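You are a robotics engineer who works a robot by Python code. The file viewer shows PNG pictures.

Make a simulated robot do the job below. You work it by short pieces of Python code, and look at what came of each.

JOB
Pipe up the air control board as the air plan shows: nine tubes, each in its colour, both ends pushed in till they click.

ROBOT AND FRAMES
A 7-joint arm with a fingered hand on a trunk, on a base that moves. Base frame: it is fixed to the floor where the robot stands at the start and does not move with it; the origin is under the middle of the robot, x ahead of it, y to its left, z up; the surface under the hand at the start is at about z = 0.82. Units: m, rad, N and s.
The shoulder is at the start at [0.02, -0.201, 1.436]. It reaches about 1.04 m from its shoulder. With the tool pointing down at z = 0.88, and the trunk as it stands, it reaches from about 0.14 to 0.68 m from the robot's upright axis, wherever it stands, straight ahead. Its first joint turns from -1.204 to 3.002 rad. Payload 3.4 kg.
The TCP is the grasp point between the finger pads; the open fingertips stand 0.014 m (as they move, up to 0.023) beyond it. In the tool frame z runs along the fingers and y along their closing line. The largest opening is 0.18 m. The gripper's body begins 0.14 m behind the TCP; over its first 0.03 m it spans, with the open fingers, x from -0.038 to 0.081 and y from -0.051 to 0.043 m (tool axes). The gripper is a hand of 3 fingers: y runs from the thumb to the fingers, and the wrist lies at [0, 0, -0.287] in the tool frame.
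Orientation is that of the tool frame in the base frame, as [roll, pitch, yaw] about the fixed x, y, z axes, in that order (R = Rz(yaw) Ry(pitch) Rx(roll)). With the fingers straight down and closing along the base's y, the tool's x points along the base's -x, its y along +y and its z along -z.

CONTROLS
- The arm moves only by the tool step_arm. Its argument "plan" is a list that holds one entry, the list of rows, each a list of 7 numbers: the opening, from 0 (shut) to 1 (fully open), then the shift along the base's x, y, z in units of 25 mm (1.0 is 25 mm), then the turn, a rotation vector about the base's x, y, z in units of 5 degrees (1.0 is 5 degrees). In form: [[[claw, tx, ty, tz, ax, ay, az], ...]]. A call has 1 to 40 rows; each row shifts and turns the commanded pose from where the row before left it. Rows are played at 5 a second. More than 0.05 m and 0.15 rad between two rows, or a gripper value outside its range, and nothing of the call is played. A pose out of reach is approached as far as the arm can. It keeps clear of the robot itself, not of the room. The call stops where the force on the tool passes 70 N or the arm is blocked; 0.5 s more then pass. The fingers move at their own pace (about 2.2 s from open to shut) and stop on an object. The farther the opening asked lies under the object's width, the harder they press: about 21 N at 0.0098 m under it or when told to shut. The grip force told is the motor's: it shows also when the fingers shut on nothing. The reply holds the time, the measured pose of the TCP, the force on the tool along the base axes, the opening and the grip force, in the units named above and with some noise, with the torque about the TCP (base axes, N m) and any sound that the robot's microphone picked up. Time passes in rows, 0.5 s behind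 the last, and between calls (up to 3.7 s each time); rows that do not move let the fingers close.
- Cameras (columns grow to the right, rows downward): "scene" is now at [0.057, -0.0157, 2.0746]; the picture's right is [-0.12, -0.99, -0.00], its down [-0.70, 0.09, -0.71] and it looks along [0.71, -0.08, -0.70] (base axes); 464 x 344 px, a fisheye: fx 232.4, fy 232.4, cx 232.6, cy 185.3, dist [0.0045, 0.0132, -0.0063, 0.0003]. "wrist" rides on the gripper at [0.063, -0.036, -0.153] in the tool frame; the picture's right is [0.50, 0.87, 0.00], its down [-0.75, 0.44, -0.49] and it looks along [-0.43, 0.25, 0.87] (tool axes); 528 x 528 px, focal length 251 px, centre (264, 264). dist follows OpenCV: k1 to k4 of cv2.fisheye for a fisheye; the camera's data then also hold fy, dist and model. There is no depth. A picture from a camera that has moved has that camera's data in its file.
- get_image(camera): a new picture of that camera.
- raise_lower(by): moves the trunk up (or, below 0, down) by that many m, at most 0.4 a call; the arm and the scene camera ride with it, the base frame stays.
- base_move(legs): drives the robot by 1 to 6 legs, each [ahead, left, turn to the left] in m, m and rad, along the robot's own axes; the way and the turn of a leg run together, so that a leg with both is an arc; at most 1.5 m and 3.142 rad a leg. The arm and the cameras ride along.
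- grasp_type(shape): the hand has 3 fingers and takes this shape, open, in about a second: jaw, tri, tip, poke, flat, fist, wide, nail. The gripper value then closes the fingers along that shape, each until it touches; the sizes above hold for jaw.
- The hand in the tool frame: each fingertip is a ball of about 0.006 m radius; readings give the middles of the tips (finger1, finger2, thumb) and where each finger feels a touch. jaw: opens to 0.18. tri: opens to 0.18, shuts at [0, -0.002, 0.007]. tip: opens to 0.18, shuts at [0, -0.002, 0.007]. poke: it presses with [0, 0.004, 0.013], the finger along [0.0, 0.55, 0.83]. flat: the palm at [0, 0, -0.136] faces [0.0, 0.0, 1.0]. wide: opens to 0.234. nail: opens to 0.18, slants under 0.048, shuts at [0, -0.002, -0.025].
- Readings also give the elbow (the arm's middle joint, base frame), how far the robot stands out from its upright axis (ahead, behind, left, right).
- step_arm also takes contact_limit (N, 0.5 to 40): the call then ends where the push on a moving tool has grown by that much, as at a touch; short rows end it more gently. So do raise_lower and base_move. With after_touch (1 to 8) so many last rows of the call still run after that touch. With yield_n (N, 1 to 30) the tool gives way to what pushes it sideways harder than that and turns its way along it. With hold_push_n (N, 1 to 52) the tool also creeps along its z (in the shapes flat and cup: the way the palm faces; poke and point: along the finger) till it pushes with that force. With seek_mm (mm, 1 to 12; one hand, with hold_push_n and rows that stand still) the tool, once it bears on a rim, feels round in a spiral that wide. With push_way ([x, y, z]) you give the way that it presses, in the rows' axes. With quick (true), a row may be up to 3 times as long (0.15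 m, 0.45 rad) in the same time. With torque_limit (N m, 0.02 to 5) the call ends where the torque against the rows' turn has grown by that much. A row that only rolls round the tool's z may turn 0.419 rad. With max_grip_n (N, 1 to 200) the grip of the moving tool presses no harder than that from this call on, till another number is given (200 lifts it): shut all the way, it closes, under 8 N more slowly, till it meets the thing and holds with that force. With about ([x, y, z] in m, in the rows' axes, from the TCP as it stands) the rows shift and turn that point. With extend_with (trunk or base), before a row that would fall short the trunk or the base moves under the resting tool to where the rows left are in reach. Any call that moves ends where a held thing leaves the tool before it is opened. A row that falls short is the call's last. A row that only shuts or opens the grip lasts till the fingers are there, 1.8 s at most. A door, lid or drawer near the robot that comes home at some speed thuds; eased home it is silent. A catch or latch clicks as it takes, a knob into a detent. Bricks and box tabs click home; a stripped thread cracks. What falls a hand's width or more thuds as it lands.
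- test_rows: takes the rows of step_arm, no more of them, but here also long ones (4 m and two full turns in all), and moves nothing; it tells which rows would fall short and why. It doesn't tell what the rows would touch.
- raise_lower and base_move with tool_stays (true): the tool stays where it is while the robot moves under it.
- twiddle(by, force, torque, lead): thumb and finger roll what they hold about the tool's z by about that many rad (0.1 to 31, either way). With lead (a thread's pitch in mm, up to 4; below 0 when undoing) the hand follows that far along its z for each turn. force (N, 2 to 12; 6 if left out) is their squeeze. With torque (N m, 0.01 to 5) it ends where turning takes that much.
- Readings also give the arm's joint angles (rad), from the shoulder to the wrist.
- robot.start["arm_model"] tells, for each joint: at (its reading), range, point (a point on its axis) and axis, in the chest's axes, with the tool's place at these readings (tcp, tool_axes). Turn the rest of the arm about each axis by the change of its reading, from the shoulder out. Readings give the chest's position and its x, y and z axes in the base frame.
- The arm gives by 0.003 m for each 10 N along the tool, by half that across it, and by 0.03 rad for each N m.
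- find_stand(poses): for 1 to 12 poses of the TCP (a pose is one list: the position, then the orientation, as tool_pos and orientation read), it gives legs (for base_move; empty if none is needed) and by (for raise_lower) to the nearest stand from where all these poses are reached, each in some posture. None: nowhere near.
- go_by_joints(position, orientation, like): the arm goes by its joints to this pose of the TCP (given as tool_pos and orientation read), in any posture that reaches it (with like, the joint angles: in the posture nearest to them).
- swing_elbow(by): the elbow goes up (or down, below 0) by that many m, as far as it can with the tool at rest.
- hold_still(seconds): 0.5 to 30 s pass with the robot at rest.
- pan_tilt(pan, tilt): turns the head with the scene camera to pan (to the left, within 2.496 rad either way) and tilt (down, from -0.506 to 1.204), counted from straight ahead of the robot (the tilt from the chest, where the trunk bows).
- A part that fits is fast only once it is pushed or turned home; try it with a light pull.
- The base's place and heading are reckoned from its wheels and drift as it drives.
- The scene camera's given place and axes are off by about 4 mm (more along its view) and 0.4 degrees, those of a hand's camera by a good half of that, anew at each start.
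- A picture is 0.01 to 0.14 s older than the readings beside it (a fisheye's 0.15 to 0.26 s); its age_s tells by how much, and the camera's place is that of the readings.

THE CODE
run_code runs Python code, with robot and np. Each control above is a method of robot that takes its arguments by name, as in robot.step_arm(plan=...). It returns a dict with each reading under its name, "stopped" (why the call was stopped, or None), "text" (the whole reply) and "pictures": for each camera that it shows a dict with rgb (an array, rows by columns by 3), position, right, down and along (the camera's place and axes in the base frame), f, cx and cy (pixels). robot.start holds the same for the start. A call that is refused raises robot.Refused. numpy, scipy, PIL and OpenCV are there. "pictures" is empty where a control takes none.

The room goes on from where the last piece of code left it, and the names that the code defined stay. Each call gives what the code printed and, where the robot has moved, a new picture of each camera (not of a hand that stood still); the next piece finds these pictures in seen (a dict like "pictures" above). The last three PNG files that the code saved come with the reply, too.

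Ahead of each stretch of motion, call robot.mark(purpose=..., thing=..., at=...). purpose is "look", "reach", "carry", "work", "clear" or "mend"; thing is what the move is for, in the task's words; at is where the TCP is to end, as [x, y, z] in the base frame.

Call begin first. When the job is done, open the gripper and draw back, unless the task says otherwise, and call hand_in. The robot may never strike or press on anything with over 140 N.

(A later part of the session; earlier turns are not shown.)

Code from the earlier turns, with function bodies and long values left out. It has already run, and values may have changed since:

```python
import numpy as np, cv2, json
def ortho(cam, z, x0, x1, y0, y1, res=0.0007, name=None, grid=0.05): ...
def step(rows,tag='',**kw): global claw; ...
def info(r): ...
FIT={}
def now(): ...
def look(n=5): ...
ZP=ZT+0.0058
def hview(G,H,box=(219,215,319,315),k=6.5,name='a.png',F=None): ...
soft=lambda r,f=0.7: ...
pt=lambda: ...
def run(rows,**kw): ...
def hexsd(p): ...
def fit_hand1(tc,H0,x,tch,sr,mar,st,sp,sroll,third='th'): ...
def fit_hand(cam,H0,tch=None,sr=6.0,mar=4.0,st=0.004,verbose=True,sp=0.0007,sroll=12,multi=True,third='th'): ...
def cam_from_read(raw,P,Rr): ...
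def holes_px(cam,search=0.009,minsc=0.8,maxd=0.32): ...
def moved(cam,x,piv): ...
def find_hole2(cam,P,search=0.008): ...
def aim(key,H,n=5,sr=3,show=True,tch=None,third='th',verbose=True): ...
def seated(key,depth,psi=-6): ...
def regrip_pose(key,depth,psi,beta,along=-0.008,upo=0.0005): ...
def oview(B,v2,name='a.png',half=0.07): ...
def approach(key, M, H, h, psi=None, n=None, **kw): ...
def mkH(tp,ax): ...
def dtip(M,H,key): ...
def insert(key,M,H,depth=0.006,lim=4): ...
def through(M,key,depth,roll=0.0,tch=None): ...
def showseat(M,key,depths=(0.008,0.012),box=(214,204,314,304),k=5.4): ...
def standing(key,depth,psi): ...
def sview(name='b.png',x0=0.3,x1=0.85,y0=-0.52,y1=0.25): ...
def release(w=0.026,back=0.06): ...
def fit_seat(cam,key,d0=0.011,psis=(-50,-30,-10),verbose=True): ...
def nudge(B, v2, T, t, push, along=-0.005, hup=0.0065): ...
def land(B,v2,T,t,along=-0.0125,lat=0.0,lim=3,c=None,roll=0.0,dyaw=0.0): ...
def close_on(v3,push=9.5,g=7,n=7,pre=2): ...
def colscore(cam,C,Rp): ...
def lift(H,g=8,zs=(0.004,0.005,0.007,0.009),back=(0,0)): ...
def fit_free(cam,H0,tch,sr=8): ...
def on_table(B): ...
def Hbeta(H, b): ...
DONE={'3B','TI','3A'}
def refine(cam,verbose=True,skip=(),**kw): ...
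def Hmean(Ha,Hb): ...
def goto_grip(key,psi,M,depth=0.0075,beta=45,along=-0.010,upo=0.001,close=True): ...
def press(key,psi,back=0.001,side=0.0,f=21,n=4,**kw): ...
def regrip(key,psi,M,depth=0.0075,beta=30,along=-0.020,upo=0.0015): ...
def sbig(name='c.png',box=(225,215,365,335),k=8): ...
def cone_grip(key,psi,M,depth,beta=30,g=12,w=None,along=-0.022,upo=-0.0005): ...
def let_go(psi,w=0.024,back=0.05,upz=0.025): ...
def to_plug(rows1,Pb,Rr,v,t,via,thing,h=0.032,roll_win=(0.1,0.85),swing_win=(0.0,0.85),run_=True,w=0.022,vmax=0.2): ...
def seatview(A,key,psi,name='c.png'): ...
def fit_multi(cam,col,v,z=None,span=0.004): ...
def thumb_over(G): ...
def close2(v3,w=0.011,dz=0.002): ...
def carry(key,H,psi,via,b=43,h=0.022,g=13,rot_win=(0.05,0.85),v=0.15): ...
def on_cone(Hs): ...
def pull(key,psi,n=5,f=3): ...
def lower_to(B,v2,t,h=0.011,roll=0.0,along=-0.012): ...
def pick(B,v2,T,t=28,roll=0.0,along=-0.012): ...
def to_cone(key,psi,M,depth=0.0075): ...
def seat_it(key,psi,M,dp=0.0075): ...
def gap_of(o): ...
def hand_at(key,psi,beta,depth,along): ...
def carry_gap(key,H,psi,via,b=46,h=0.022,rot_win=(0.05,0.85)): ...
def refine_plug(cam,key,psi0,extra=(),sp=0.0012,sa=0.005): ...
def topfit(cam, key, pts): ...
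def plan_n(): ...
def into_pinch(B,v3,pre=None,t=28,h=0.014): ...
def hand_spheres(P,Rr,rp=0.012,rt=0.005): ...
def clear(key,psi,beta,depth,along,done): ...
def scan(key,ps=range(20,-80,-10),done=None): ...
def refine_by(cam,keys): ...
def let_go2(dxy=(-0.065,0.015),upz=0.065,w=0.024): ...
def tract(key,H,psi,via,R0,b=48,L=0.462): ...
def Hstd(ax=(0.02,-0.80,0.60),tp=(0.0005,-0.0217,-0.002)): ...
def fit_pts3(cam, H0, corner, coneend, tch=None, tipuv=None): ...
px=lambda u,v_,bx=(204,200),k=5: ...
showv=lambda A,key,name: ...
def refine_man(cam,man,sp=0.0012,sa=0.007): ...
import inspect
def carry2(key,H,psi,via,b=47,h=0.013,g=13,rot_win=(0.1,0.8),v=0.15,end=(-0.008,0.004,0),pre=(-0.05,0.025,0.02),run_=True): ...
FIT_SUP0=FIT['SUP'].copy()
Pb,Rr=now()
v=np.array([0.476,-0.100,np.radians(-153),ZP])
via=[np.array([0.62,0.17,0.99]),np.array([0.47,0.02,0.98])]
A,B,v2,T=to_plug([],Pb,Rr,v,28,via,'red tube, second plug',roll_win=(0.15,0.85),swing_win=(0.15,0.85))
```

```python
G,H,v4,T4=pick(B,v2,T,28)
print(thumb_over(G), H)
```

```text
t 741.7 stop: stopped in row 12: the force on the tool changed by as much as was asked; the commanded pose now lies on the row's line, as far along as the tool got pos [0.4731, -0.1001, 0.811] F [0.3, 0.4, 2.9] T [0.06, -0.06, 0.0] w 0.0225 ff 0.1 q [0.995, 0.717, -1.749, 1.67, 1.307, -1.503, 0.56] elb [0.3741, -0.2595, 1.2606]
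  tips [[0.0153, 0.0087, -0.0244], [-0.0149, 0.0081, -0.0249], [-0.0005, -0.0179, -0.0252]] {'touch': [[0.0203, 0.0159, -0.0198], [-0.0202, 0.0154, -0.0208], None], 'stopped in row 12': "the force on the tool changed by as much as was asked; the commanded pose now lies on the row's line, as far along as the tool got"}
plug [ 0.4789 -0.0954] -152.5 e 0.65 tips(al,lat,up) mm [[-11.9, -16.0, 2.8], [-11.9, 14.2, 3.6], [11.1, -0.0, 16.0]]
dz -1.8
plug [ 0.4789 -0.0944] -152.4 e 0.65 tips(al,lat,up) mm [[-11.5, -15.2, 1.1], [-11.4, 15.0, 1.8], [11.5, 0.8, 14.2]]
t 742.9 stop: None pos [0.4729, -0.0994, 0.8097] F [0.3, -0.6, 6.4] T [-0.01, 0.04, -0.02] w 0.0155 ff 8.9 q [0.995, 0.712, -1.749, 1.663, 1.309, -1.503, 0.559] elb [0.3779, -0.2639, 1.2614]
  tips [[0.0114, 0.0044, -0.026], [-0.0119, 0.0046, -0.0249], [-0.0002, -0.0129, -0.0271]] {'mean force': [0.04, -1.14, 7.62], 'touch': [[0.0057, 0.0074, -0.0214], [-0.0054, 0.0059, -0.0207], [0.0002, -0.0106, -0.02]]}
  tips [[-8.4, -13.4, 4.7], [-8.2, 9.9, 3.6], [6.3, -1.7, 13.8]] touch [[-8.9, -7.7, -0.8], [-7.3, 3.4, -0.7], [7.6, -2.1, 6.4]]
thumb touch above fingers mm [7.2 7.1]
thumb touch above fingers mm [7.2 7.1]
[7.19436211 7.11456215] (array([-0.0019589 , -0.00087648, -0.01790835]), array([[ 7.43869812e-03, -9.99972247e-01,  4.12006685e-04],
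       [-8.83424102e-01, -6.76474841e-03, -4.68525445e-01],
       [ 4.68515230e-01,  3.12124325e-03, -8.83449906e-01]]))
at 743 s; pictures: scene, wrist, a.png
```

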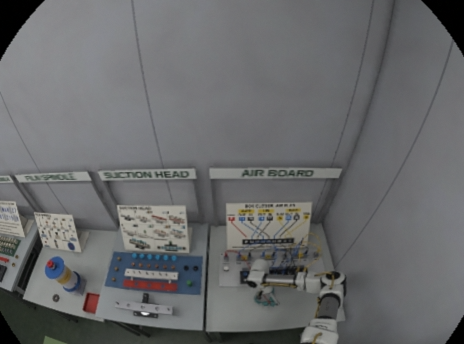

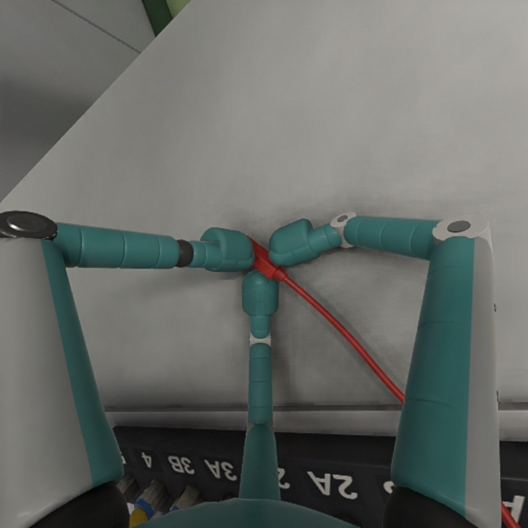

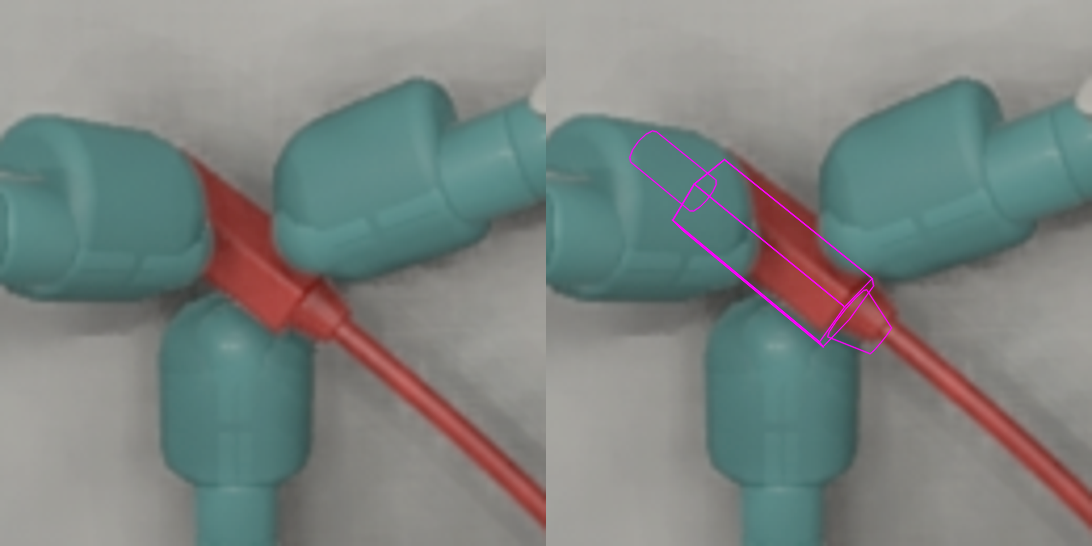

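```python
key='P'
robot.mark(purpose='carry',thing='red tube, second end to port P',at=[0.66,0.01,0.89])
G,H=lift(H,g=9,zs=(0.004,0.007,0.010,0.013,0.014),back=(0.008,0.006))
H=fit_hand(G,Hstd(),sr=3,multi=False)
scan('P')
psi=-35
rows,_=carry2(key,H,psi,[np.array([0.50,-0.07,0.93]),np.array([0.55,0.02,0.95])],b=49,run_=False)
sbig()
```

```text
t 744.5 stop: None pos [0.4827, -0.0925, 0.8561] F [0.4, -0.3, 0.0] T [0.01, 0.0, -0.02] w 0.0116 ff 8.9 q [1.049, 0.745, -1.709, 1.752, 1.351, -1.583, 0.592] elb [0.3786, -0.2714, 1.2766]
  tips [[0.0115, 0.004, -0.0255], [-0.0098, 0.0038, -0.0258], [0.0007, -0.0069, -0.0288]] {'touch': [[0.0057, 0.0045, -0.0214], [-0.0062, 0.0047, -0.0224], [-0.0001, -0.0057, -0.0222]]}
shift [ 1.5 -1.9 -0.4] rot [ 5.9  6.5 -1.4] e 0.57 axis [ 0.026 -0.824  0.566] beta 55.5 tip [  0.6 -23.3  -2.2] touch [[-7.7, -5.9, 0.7], [-8.8, 6.0, 0.1], [0.1, 0.7, 6.4]]
shift [ 1.1 -0.   0.3] rot [ 6.  -1.4  0.2] e 0.58 axis [ 0.018 -0.815  0.579] beta 54.6 tip [  0.5 -23.1  -2.1] touch [[-7.7, -5.8, 0.3], [-8.7, 6.1, -0.2], [0.0, 0.8, 6.2]]
20  11.0 1A/f2    tube   7.4 1A/f2    |  13.3 1A/f2    tube  13.8 1A/f2   
10   7.9 1A/f2    tube   0.4 1A/f2    |  10.3 1A/f2    tube   9.0 1A/f2   
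0   5.8 1A/f2    tube  -4.0 1A/f2    |   7.2 1A/f2    tube   2.0 1A/f2   
-10   5.4 1A/f2    tube  -8.1 1A/f2    |   5.6 1A/f2    tube  -3.7 1A/f2   
-20   6.8 1A/f2    tube  -1.3 1A/f2    |   5.8 1A/f2    tube  -6.9 1A/f2   
-30   9.8 1A/f2    tube   6.1 1A/f2    |   7.8 1A/f2    tube  -0.1 1A/f2   
-40  13.1 1A/f2    tube  13.2 1A/f2    |  11.1 1A/f2    tube   7.2 1A/f2   
-50  16.8 1A/f2    tube  18.0 1A/f2    |  14.6 1A/f2    tube  14.3 1A/f2   
-60  20.5 1A/f2    tube  22.7 1A/f2    |  18.5 1A/f2    tube  19.5 1A/f2   
-70  23.9 1A/f2    tube  27.2 1A/f2    |  22.4 1A/f2    tube  24.2 1A/f2   
27 [0.662 0.014 0.896]
min wall gap elbow 0.137 wrist 0.446 err 0.0002 min|q6| 1.51 end q [ 0.84  0.54 -1.8   1.77  0.02 -1.61  2.11] elb [ 0.37 -0.21  1.2 ]
gap 0.13653344368677972
every row is in reach
at 745 s; pictures: scene, wrist, a.png, c.png
```

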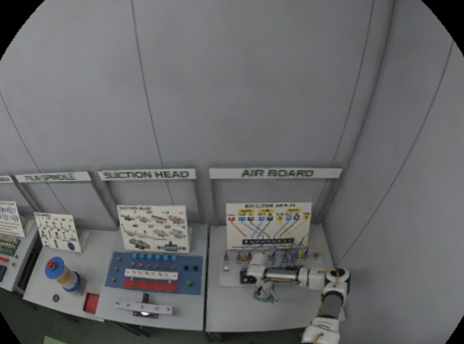

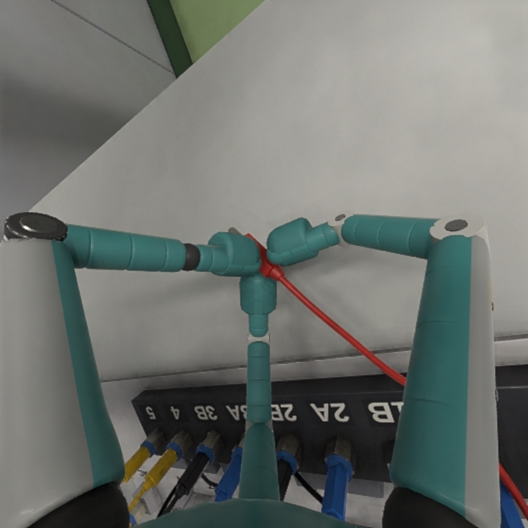

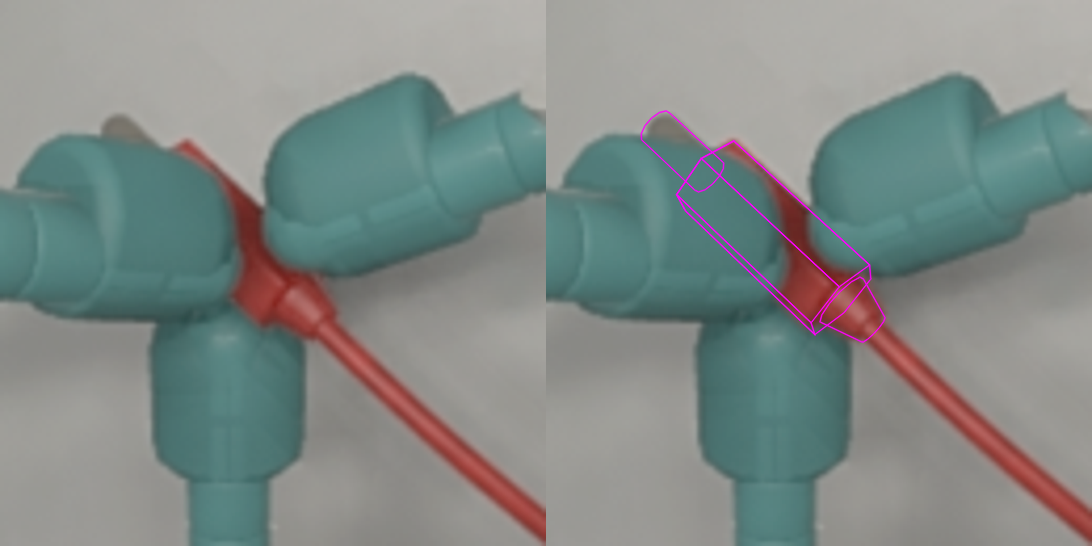

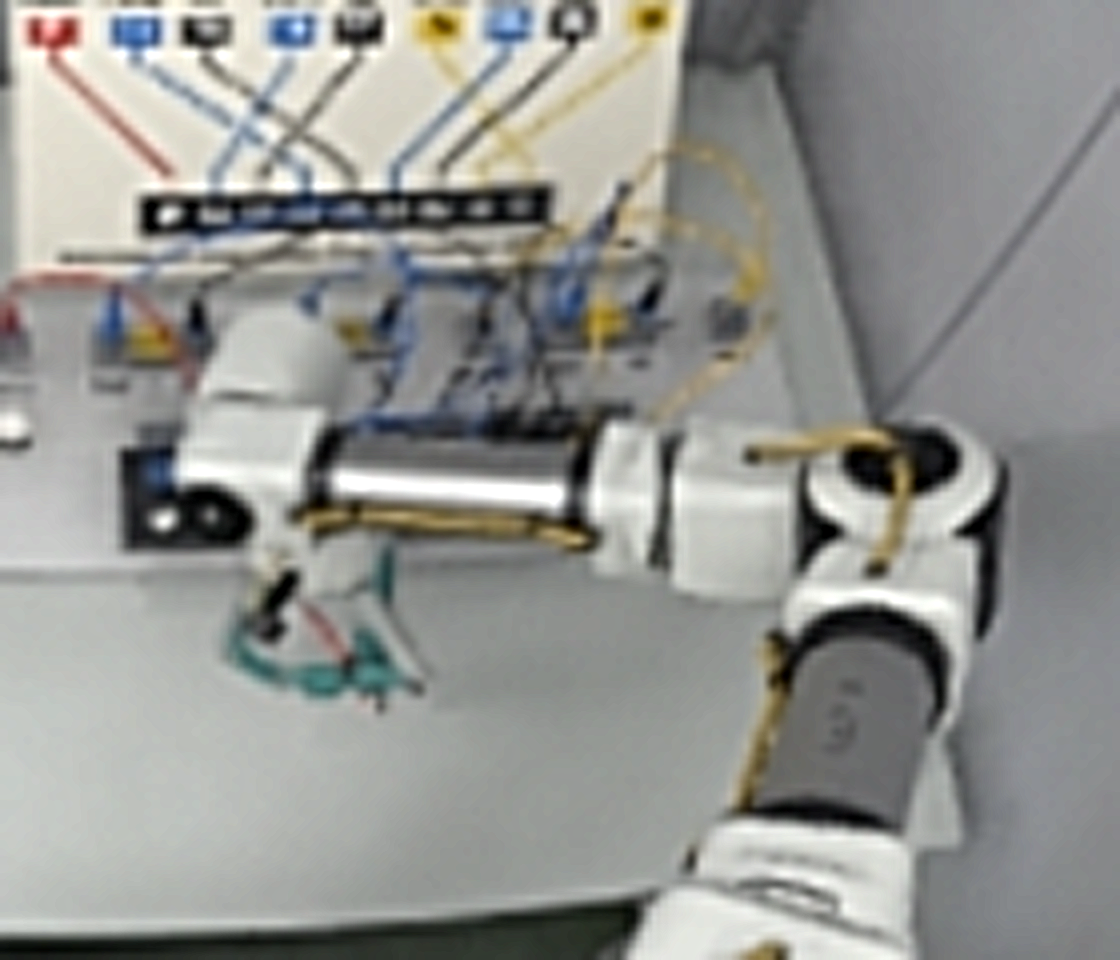

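```python
psi=-46
M,H=carry2(key,H,psi,[np.array([0.50,-0.07,0.93]),np.array([0.55,0.02,0.95])],b=50,h=0.014,end=(-0.005,0.004,0))
```

```text
29 [0.664 0.012 0.898]
min wall gap elbow 0.144 wrist 0.445 err 0.0001 min|q6| 1.54 end q [ 0.87  0.44 -1.81  1.69  0.14 -1.74  2.24] elb [ 0.39 -0.17  1.2 ]
gap 0.14385384419130492
every row is in reach
t 750.8 stop: None pos [0.6628, 0.0095, 0.9001] F [0.2, -0.3, -0.4] T [0.0, 0.0, -0.02] w 0.0109 ff 13.4 q [0.874, 0.452, -1.805, 1.709, 0.138, -1.756, 2.238] elb [0.3899, -0.1727, 1.1988]
  tips [[0.0115, 0.004, -0.0255], [-0.01, 0.0038, -0.0259], [0.0007, -0.0069, -0.0288]] {'touch': [[0.0058, 0.0061, -0.0211], [-0.0063, 0.006, -0.0222], [0.0012, -0.0043, -0.0218]]}
refine [0.5 0.1 0.1] [ 0.   -0.1   0.05] {'P': [0.1, -0.0]}
shift [ 0.4  0.4 -0.1] rot [ 3.  -0.3  3.3] e 0.61 axis [-0.039 -0.774  0.633] beta 50.8 tip [ -1.4 -21.9   0.1] touch [[-9.5, -6.0, -0.3], [-9.6, 6.1, -1.3], [-1.7, -0.6, 6.0]]
tip-F mm [-5.9  1.  14.9] axis tilt deg [-2.8 -2. ]
at 751 s; pictures: scene, wrist, a.png
```

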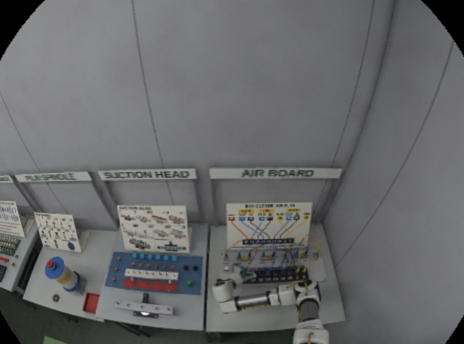

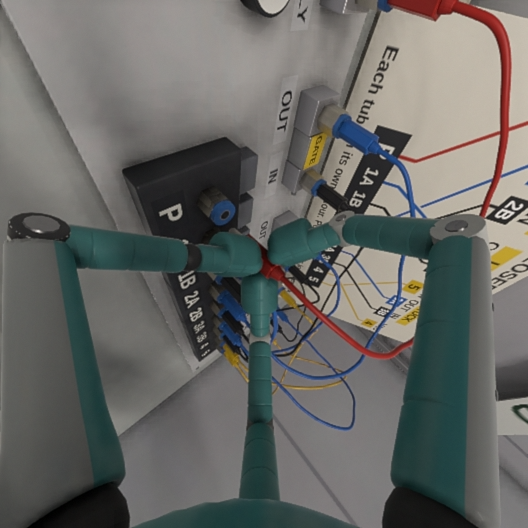

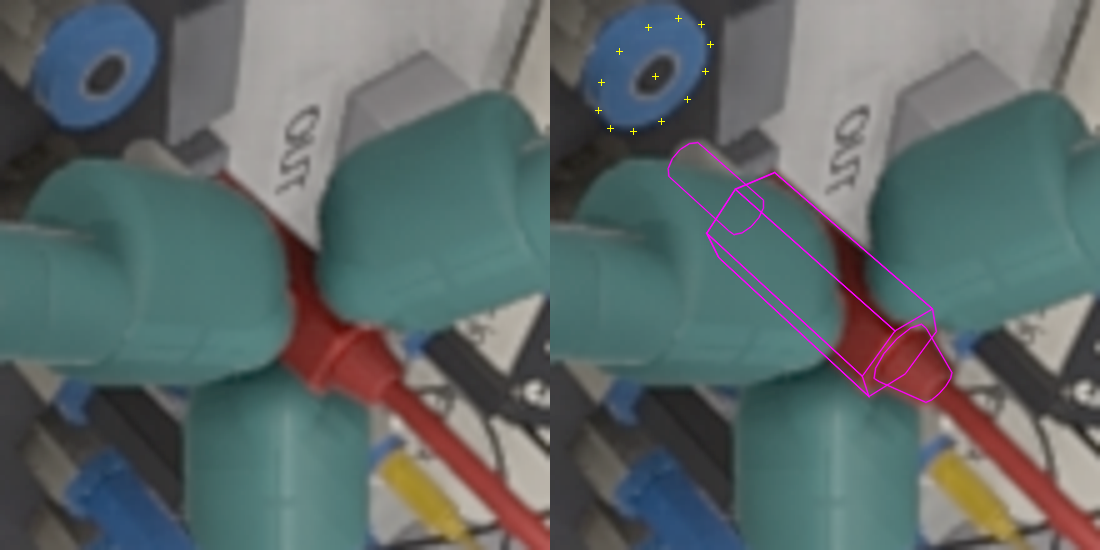

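```python
r=approach(key,M,H,0.004,n=3); H_=H; M,H,F,d=aim(key,H,sr=2,n=8); dtip(M,H_,key)
```

```text
t 751.9 stop: None pos [0.6703, 0.0074, 0.889] F [0.6, 0.1, -0.9] T [0.0, 0.02, -0.01] w 0.0102 ff 13.1 q [0.853, 0.457, -1.808, 1.672, 0.084, -1.703, 2.288] elb [0.3802, -0.1778, 1.1914]
  tips [[0.0111, 0.0049, -0.0263], [-0.0107, 0.0046, -0.024], [-0.0003, -0.0062, -0.0291]] {'touch': [[0.006, 0.0067, -0.021], [-0.006, 0.0063, -0.0225], [0.0022, -0.0056, -0.0211]]}
refine [0. 0. 0.] [0. 0. 0.] {}
shift [-0.5 -0.2  0.2] rot [-0.4  0.6 -0.3] e 0.62 axis [-0.035 -0.767  0.641] beta 50.1 tip [ -1.1 -21.4  -0.1] touch [[-9.3, -6.1, -1.1], [-9.5, 6.0, -1.5], [0.2, -1.5, 6.3]]
tip-F mm [ 1.9 -0.6  4.3] axis tilt deg [ 0.6 -0.4]
tip-F mm [ 1.6 -0.8  3.8] tilt [-0.1 -0.1]
at 752 s; pictures: scene, wrist, a.png
```

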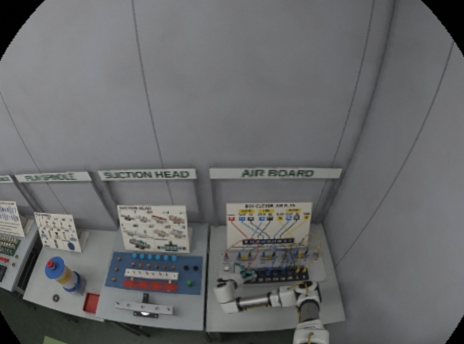

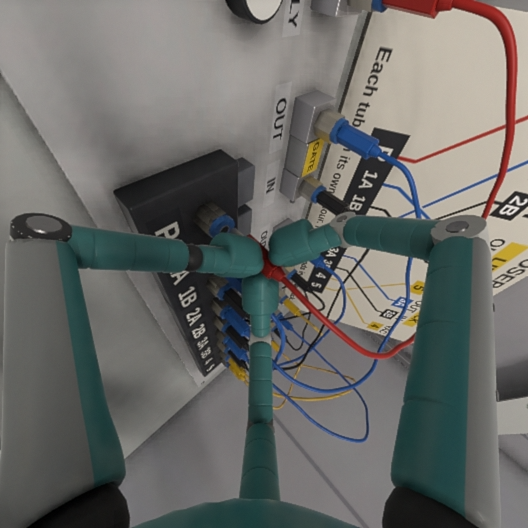

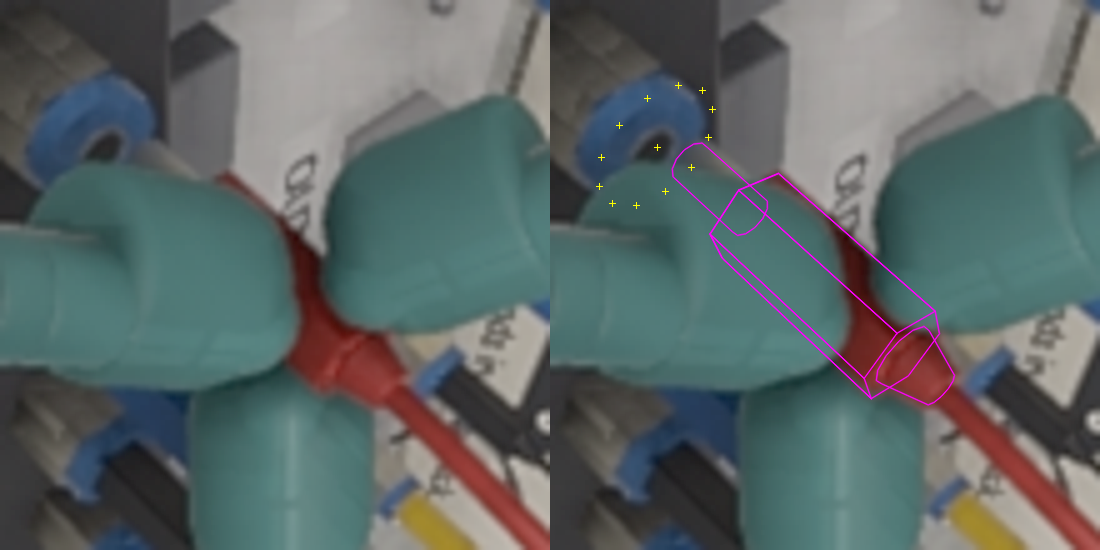

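```python
M1=refine_man(M,{key:px(103,150)}); H=Hmean(H,H_); M,d=insert(key,M1,H,depth=0.0115,lim=8.5)
```

```text
refine [0.4 0.1 0.1] [ 0.01 -0.08  0.04] {'P': [0.0, -0.0]}
tip-F mm [ 2.3 -0.5  4.2] tilt [ 0.3 -0.2]
t 753.9 stop: stopped in row 7: the force on the tool changed by as much as was asked; the commanded pose now lies on the row's line, as far along as the tool got pos [0.6665, 0.0084, 0.8824] F [0.2, 0.9, 1.4] T [0.02, 0.01, 0.0] w 0.0105 ff 13.2 q [0.848, 0.452, -1.82, 1.66, 0.084, -1.693, 2.3] elb [0.3834, -0.174, 1.193]
  tips [[0.0113, 0.0039, -0.0249], [-0.0106, 0.0038, -0.0255], [-0.0005, -0.0053, -0.03]] {'touch': [[0.0061, 0.0062, -0.0207], [-0.0058, 0.0052, -0.021], [0.0005, -0.0039, -0.0228]], 'stopped in row 7': "the force on the tool changed by as much as was asked; the commanded pose now lies on the row's line, as far along as the tool got"}
refine [0. 0. 0.] [0. 0. 0.] {}
tip-F mm [-1.7  2.4 -3.2] tilt [ 0.2 -0.1]
at 754 s; pictures: scene, wrist, a.png
```

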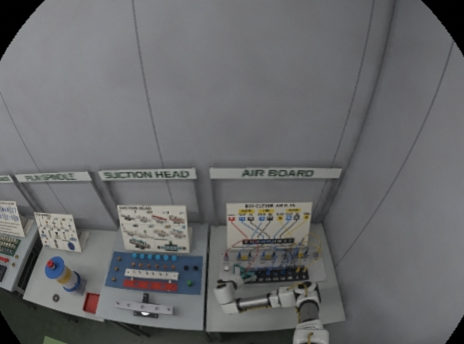

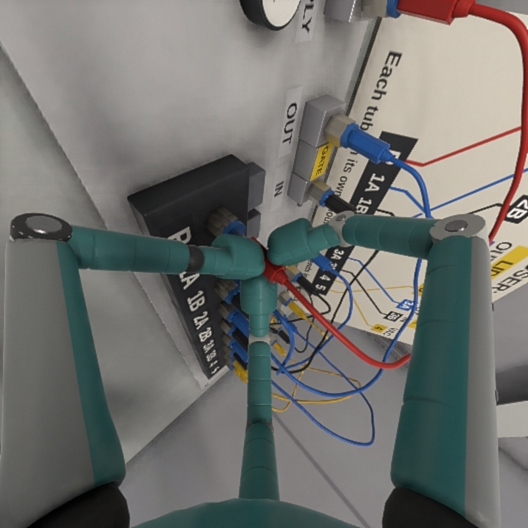

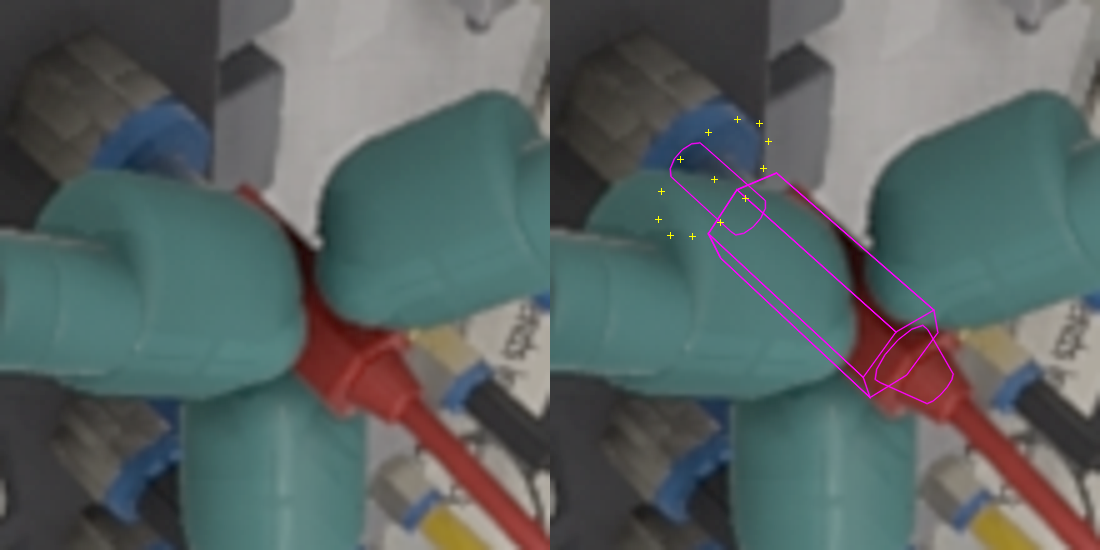

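```python
M=look(10); print(M['tool'][0])
Hs_=(H[0]-H[1][:,0]*0.003,H[1])
Hn=fit_hand(M,Hs_,sr=4,multi=False); dtip(M,Hn,key)
M2=refine_by(M,['GO','GI','SUP']) ; dtip(M2,Hn,key)
hview(M2,Hn,box=(210,208,294,292),k=6.5,F=FIT[key])
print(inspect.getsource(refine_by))
```

```text
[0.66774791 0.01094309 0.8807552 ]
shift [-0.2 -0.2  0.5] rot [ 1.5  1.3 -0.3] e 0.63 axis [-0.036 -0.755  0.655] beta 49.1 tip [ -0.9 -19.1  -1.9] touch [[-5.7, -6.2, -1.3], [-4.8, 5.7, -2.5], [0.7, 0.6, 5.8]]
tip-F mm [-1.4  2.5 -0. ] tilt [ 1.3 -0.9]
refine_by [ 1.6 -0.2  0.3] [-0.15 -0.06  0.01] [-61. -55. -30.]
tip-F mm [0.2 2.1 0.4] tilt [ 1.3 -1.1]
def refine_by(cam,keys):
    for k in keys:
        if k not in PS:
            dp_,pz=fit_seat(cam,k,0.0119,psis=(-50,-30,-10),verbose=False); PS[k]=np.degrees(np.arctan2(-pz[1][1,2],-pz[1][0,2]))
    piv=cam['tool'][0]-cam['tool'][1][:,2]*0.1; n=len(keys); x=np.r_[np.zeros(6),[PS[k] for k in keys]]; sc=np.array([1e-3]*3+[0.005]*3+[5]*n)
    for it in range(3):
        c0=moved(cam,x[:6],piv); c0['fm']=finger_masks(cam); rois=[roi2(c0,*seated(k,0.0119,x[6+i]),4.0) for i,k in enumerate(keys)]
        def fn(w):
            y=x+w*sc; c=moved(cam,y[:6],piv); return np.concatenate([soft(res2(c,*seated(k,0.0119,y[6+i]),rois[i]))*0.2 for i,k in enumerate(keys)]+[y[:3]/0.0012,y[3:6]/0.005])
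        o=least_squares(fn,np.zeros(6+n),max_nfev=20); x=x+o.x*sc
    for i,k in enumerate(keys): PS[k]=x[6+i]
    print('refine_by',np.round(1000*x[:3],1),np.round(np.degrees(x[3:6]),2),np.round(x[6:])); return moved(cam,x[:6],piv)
at 754 s; pictures: a.png
```

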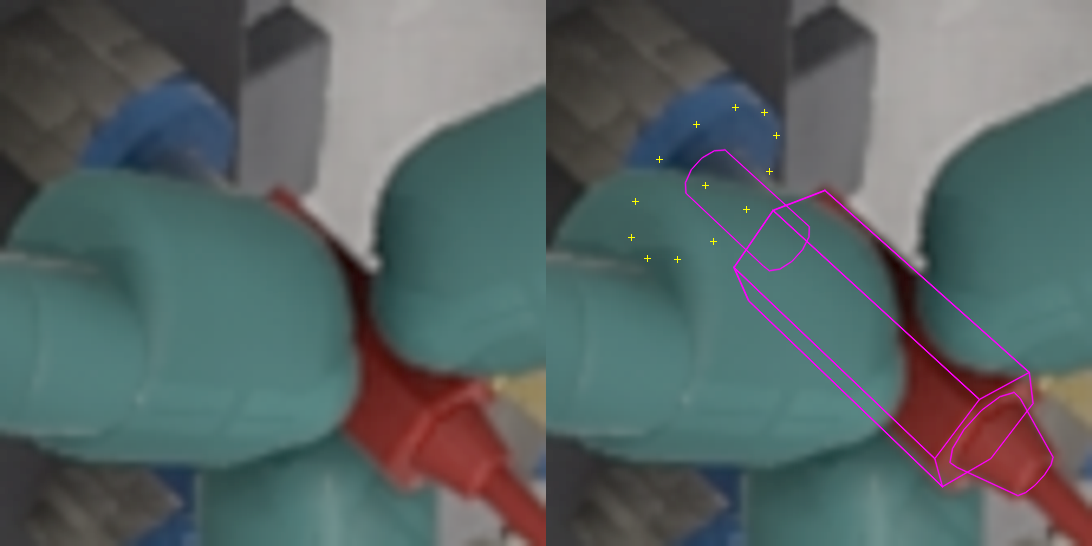

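```python
robot.mark(purpose='mend',thing='centre the red pin over port P',at=(M['tool'][0]+[0.0004,-0.0022,0.0015]).tolist())
r=step([[0,0,0,0.0015/0.025,0,0,0],[0,0.0004/0.025,-0.0022/0.025,0,0,0,0]]); info(r)
M=look(10); print(M['tool'][0]); H_=Hn
H=fit_hand(M,Hn,sr=2,multi=False); dtip(M,H,key); dtip(M,H_,key)
M2=refine_by(M,['GO','GI','SUP']) ; dtip(M2,H,key)
hview(M2,H,box=(210,208,294,292),k=6.5,F=FIT[key])
```

```text
t 755.0 stop: None pos [0.6685, 0.0063, 0.883] F [0.1, 0.3, 0.4] T [-0.02, 0.01, 0.05] w 0.0104 ff 12.6 q [0.848, 0.456, -1.819, 1.663, 0.08, -1.693, 2.299] elb [0.3827, -0.1754, 1.1909]
  tips [[0.011, 0.0051, -0.0261], [-0.0106, 0.0038, -0.0255], [-0.0005, -0.0053, -0.03]] {'touch': [[0.006, 0.0059, -0.0209], [-0.0062, 0.0052, -0.0202], [0.0001, -0.0037, -0.0233]]}
[0.66820693 0.00799849 0.88149591]
shift [-0.1 -0.1 -0.1] rot [ 0.3  2.  -1.1] e 0.60 axis [-0.024 -0.73   0.683] beta 46.9 tip [ -0.5 -18.3  -1.2] touch [[-5.4, -6.1, -1.0], [-4.1, 5.9, -3.3], [0.1, 1.1, 6.1]]
tip-F mm [ 0.1 -0.9  0.9] tilt [ 3.4 -1.9]
tip-F mm [-0.9 -0.5  0.7] tilt [ 1.3 -1. ]
refine_by [1.6 0.5 0.9] [-0.17 -0.14  0.12] [-60. -47. -37.]
tip-F mm [ 2.  -0.5  2.1] tilt [ 3.6 -2.1]
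at 755 s; pictures: scene, wrist, a.png
```

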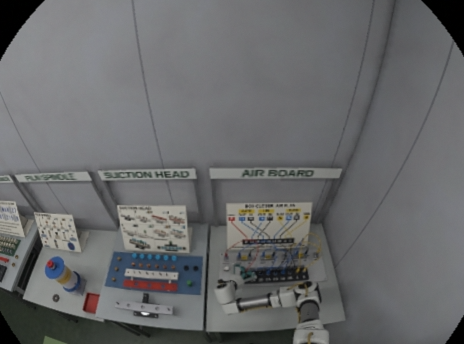

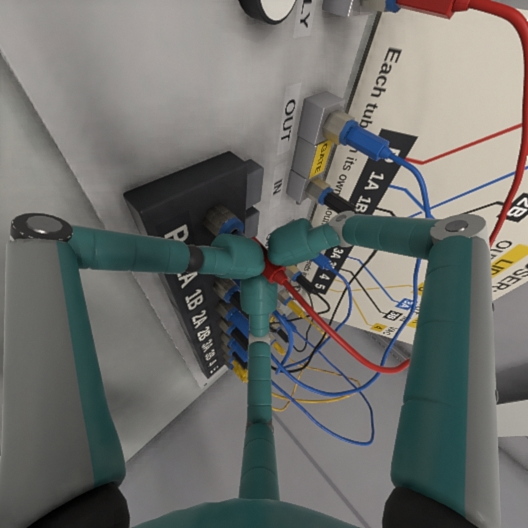

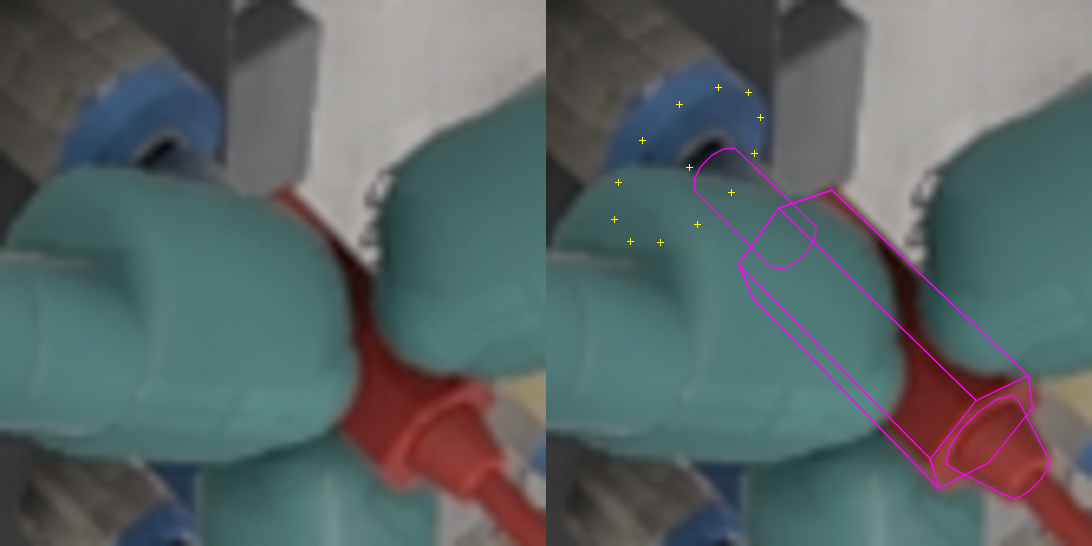

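```python
M1=refine_man(M,{key:px(162,165,(210,208),6.5)}); dtip(M1,H,key); dtip(M1,H_,key); Hm=Hmean(H,H_); dtip(M1,Hm,key)
hview(M1,Hm,box=(216,214,262,260),k=12,F=FIT[key])
```

```text
refine [ 0.3  0.1 -0. ] [ 0.02 -0.04  0.03] {'P': [0.0, -0.0]}
tip-F mm [ 0.4 -0.7  0.9] tilt [ 3.5 -1.9]
tip-F mm [-0.6 -0.3  0.7] tilt [ 1.4 -1. ]
tip-F mm [-0.1 -0.5  0.8] tilt [ 2.4 -1.4]
at 755 s; pictures: a.png
```

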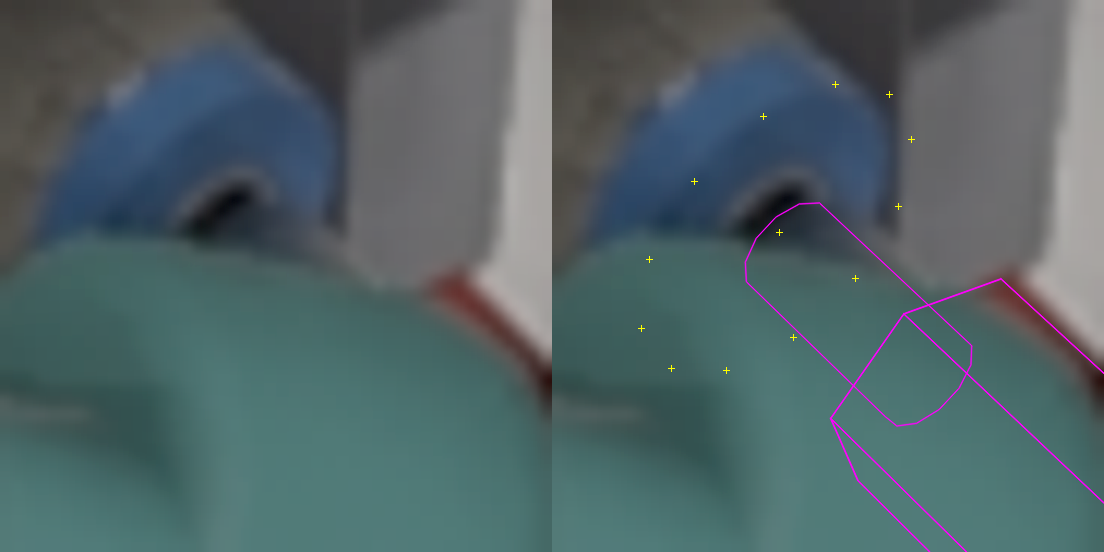

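```python
H=Hm; M,d=insert(key,M1,H,depth=0.0105,lim=8.5)
```

```text
tip-F mm [-0.1 -0.5  0.8] tilt [ 2.4 -1.4]
t 756.8 stop: None pos [0.667, 0.006, 0.8733] F [0.2, 0.0, 5.5] T [0.05, 0.09, 0.03] w 0.0112 ff 13.2 q [0.836, 0.447, -1.82, 1.635, 0.07, -1.677, 2.306] elb [0.382, -0.1735, 1.186]
  tips [[0.011, 0.0051, -0.0261], [-0.0098, 0.0036, -0.0272], [0.0, -0.0057, -0.0288]] {'touch': [[0.0067, 0.0076, -0.0212], [-0.0061, 0.0055, -0.0229], [-0.002, -0.0051, -0.0222]]}
refine [0. 0. 0.] [0. 0. 0.] {}
tip-F mm [-1.4 -2.  -8.3] tilt [ 2.5 -1.5]
at 757 s; pictures: scene, wrist, a.png
```

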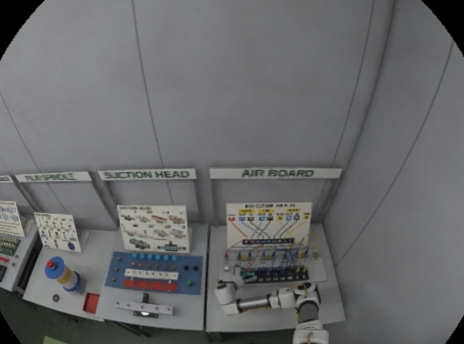

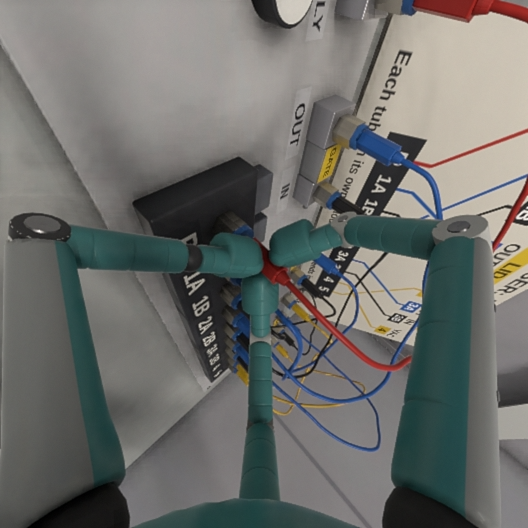

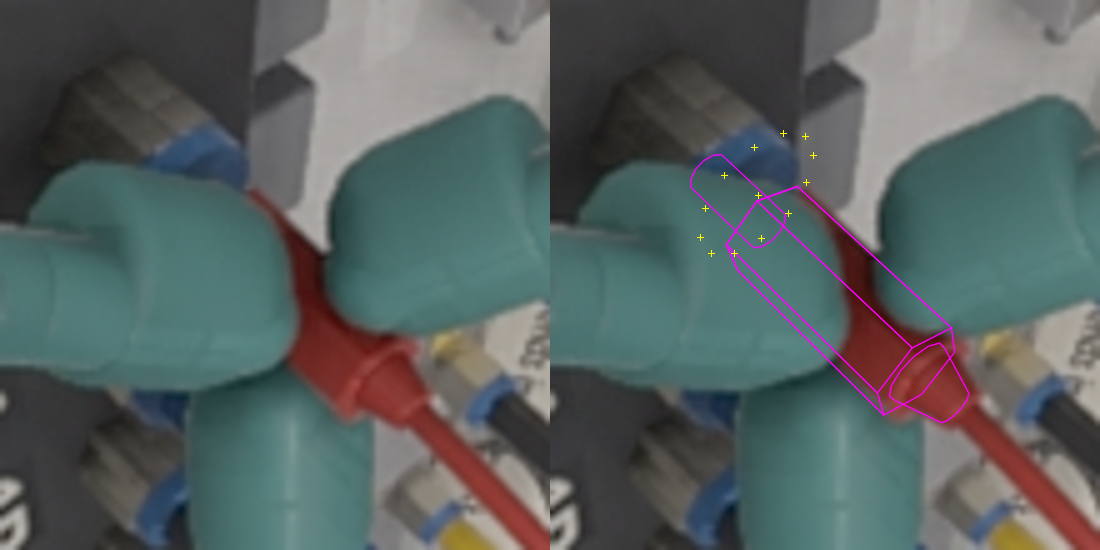

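```python
M,dp=to_cone(key,psi,M); print(dp)
```

```text
min wall gap elbow 0.252 wrist 0.581 err 0.0000 min|q6| 1.61 end q [ 0.9   0.52 -1.6   1.72  0.48 -1.61  2.14] elb [ 0.39 -0.2   1.22]
t 758.6 stop: None pos [0.6613, 0.0118, 0.8843] F [0.0, 0.1, -0.1] T [0.03, 0.02, 0.0] w 0.018 ff 0.2 q [0.876, 0.513, -1.587, 1.737, 0.459, -1.627, 2.149] elb [0.3903, -0.1952, 1.2098]
  tips [[0.0127, 0.007, -0.0256], [-0.0129, 0.0079, -0.0251], [0.0, -0.0154, -0.0252]] {}
refine [0. 0. 0.] [0. 0. 0.] {}
tips in plug frame [[-24.9, -13.2, 1.2], [-25.0, 12.4, 0.1], [-13.5, -0.4, 20.4]]
  touches in plug frame []
left [ 0.8 -1.5 -1.6]
P depth 5.2 mm psi -36 tilt [-3.7 -1.7] e 0.46
0.005226491389907663
at 759 s; pictures: scene, wrist, a.png
```

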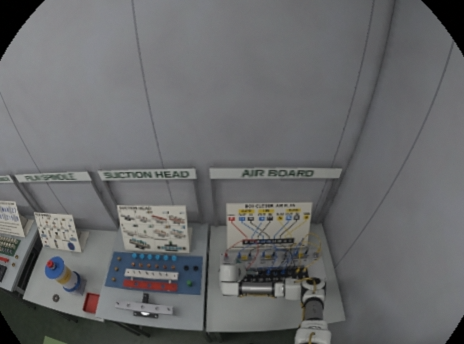

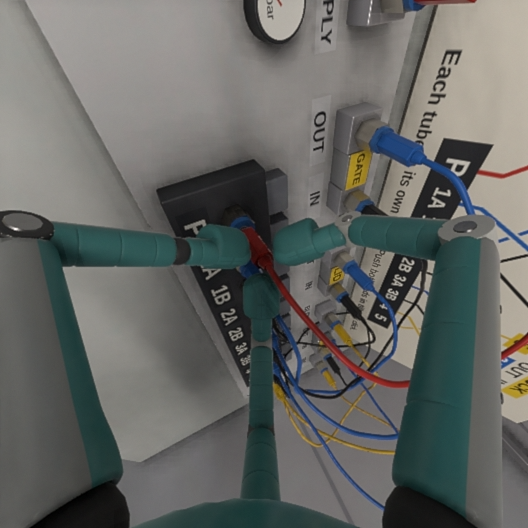

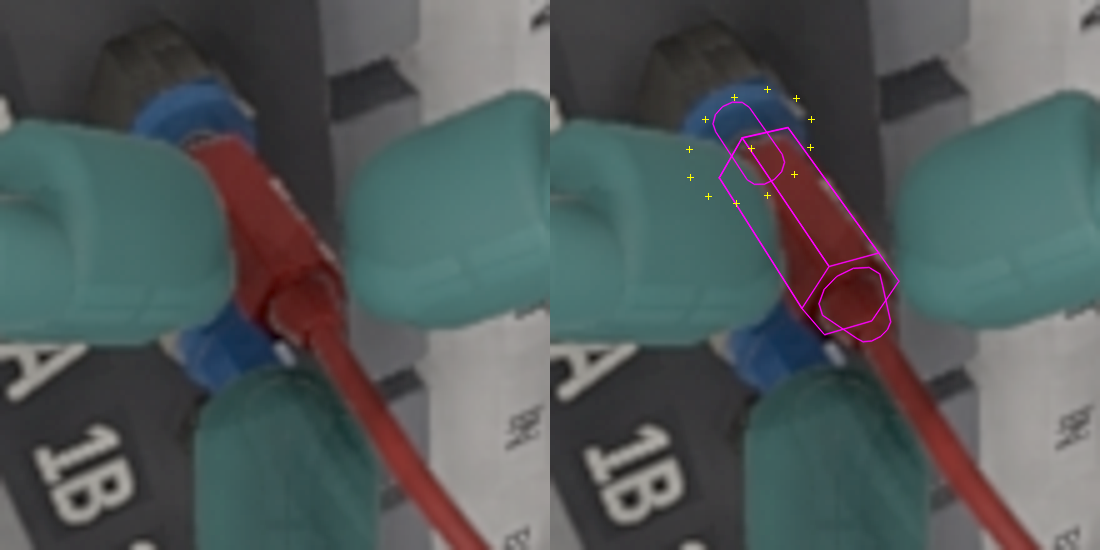

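```python
M,heard=seat_it(key,psi,M,dp=0.0068); print(heard)
```

```text
t 760.6 stop: None pos [0.6646, 0.0115, 0.8852] F [0.1, 0.1, 1.2] T [0.01, 0.02, -0.02] w 0.0023 ff 11.9 q [0.874, 0.513, -1.588, 1.735, 0.45, -1.621, 2.152] elb [0.3858, -0.1931, 1.209]
  tips [[0.0071, 0.005, -0.0242], [-0.0094, 0.0053, -0.0236], [0.0, -0.0054, -0.0257]] {'mean force': [-0.34, 0.34, 1.64], 'touch': [[0.0029, 0.0041, -0.0183], [-0.0034, 0.0047, -0.0189], [0.0014, -0.004, -0.0192]]}
refine [0. 0. 0.] [0. 0. 0.] {}
tips in plug frame [[-20.4, -8.1, 0.9], [-20.0, 8.4, 0.3], [-16.5, -1.0, 10.6]]
  touches in plug frame [[-14.8, -4.0, -1.3], [-15.6, 2.3, -1.5], [-11.6, -2.5, 6.2]]
finger sep 16.5 along -20.2 ok True
pair lateral 0.1 up 0.6
t 762.2 stop: None pos [0.6653, 0.0118, 0.877] F [-2.0, -1.7, 17.9] T [0.09, 0.07, 0.03] w 0.0028 ff 12.2 q [0.862, 0.504, -1.588, 1.707, 0.435, -1.602, 2.152] elb [0.3876, -0.1919, 1.2044]
  tips [[0.007, 0.0051, -0.0255], [-0.0083, 0.006, -0.0256], [-0.0003, -0.0005, -0.0303]] {'mean force': [-0.85, -1.43, 14.06], 'touch': [[0.0028, 0.0036, -0.0214], [-0.0033, 0.0052, -0.0194], [0.0008, 0.0009, -0.0228]], 'heard': 'snap'}
side force along heading 0.4, across -1.6
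refine [0. 0. 0.] [0. 0. 0.] {}
tips in plug frame [[-19.5, -9.4, 2.4], [-19.9, 5.9, 1.6], [-20.7, -2.1, 9.6]]
  touches in plug frame [[-15.1, -5.2, 1.6], [-14.2, 0.8, -0.8], [-15.0, -3.2, 4.6]]
snap
at 762 s; pictures: scene, wrist, a.png
```

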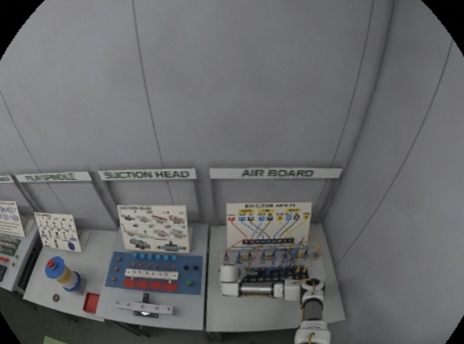

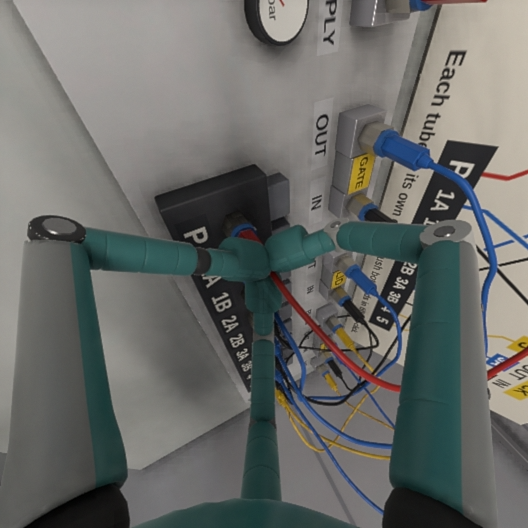

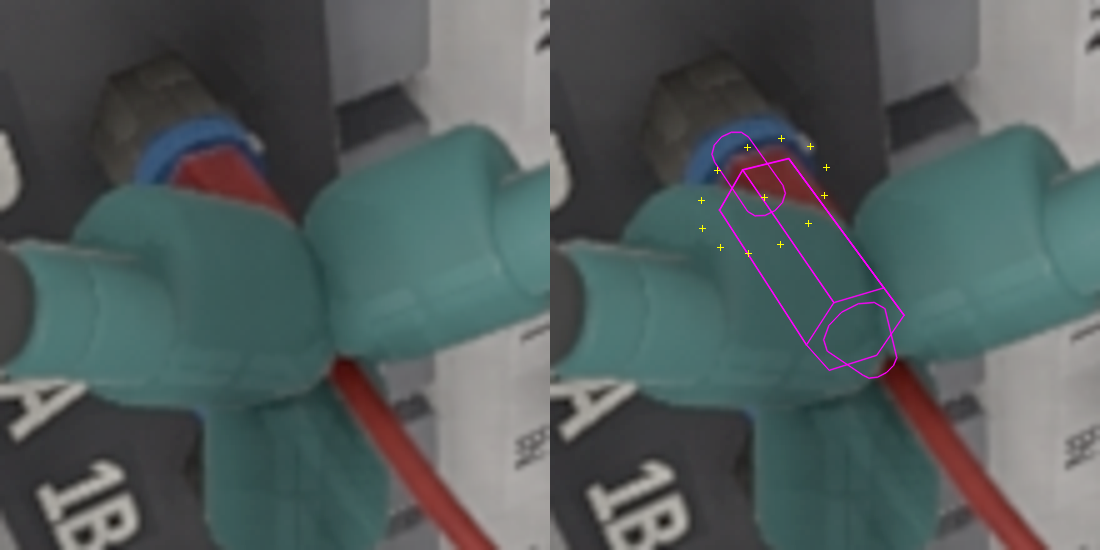

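```python
M,Hs=pull(key,psi,n=4)
r=step(let_go2(dxy=(-0.075,0.025),upz=0.055,w=0.026)); info(r)
A=refine(look(8),minsc=0.7); showv(A,key,'c.png'); print(sorted(DONE),len(DONE))
```

```text
t 763.6 stop: None pos [0.6631, 0.0111, 0.8841] F [-0.3, -0.2, 1.0] T [-0.02, -0.07, 0.0] w 0.0001 ff 5.5 q [0.866, 0.511, -1.578, 1.737, 0.442, -1.63, 2.147] elb [0.3865, -0.1948, 1.2074]
  tips [[0.006, 0.0021, -0.0248], [-0.0076, 0.0008, -0.0236], [0.0, -0.0031, -0.0259]] {'mean force': [0.1, -1.77, 3.25]}
refine [0. 0. 0.] [0. 0. 0.] {}
tips in plug frame [[-27.1, -7.4, 4.0], [-25.3, 6.2, 4.5], [-25.4, -1.4, 9.1]]
  touches in plug frame []
t 766.2 stop: None pos [0.5887, 0.0355, 0.9413] F [0.0, -0.2, 0.8] T [0.0, 0.01, 0.03] w 0.0263 ff 0.0 q [0.836, 0.543, -1.56, 2.035, 0.436, -1.873, 2.251] elb [0.3761, -0.2044, 1.2033]
  tips [[0.0173, 0.0104, -0.025], [-0.0169, 0.0102, -0.0241], [-0.0003, -0.0192, -0.0245]] {}
refine [0. 0. 0.] [0. 0. 0.] {}
['1A', '1B', '2A', '2B', '3A', '3B', '4', '5', 'BLOW', 'GI', 'GO', 'LI', 'LO', 'P', 'SUP', 'TI', 'TO', 'VAC'] 18
at 766 s; pictures: scene, wrist, a.png, c.png
```

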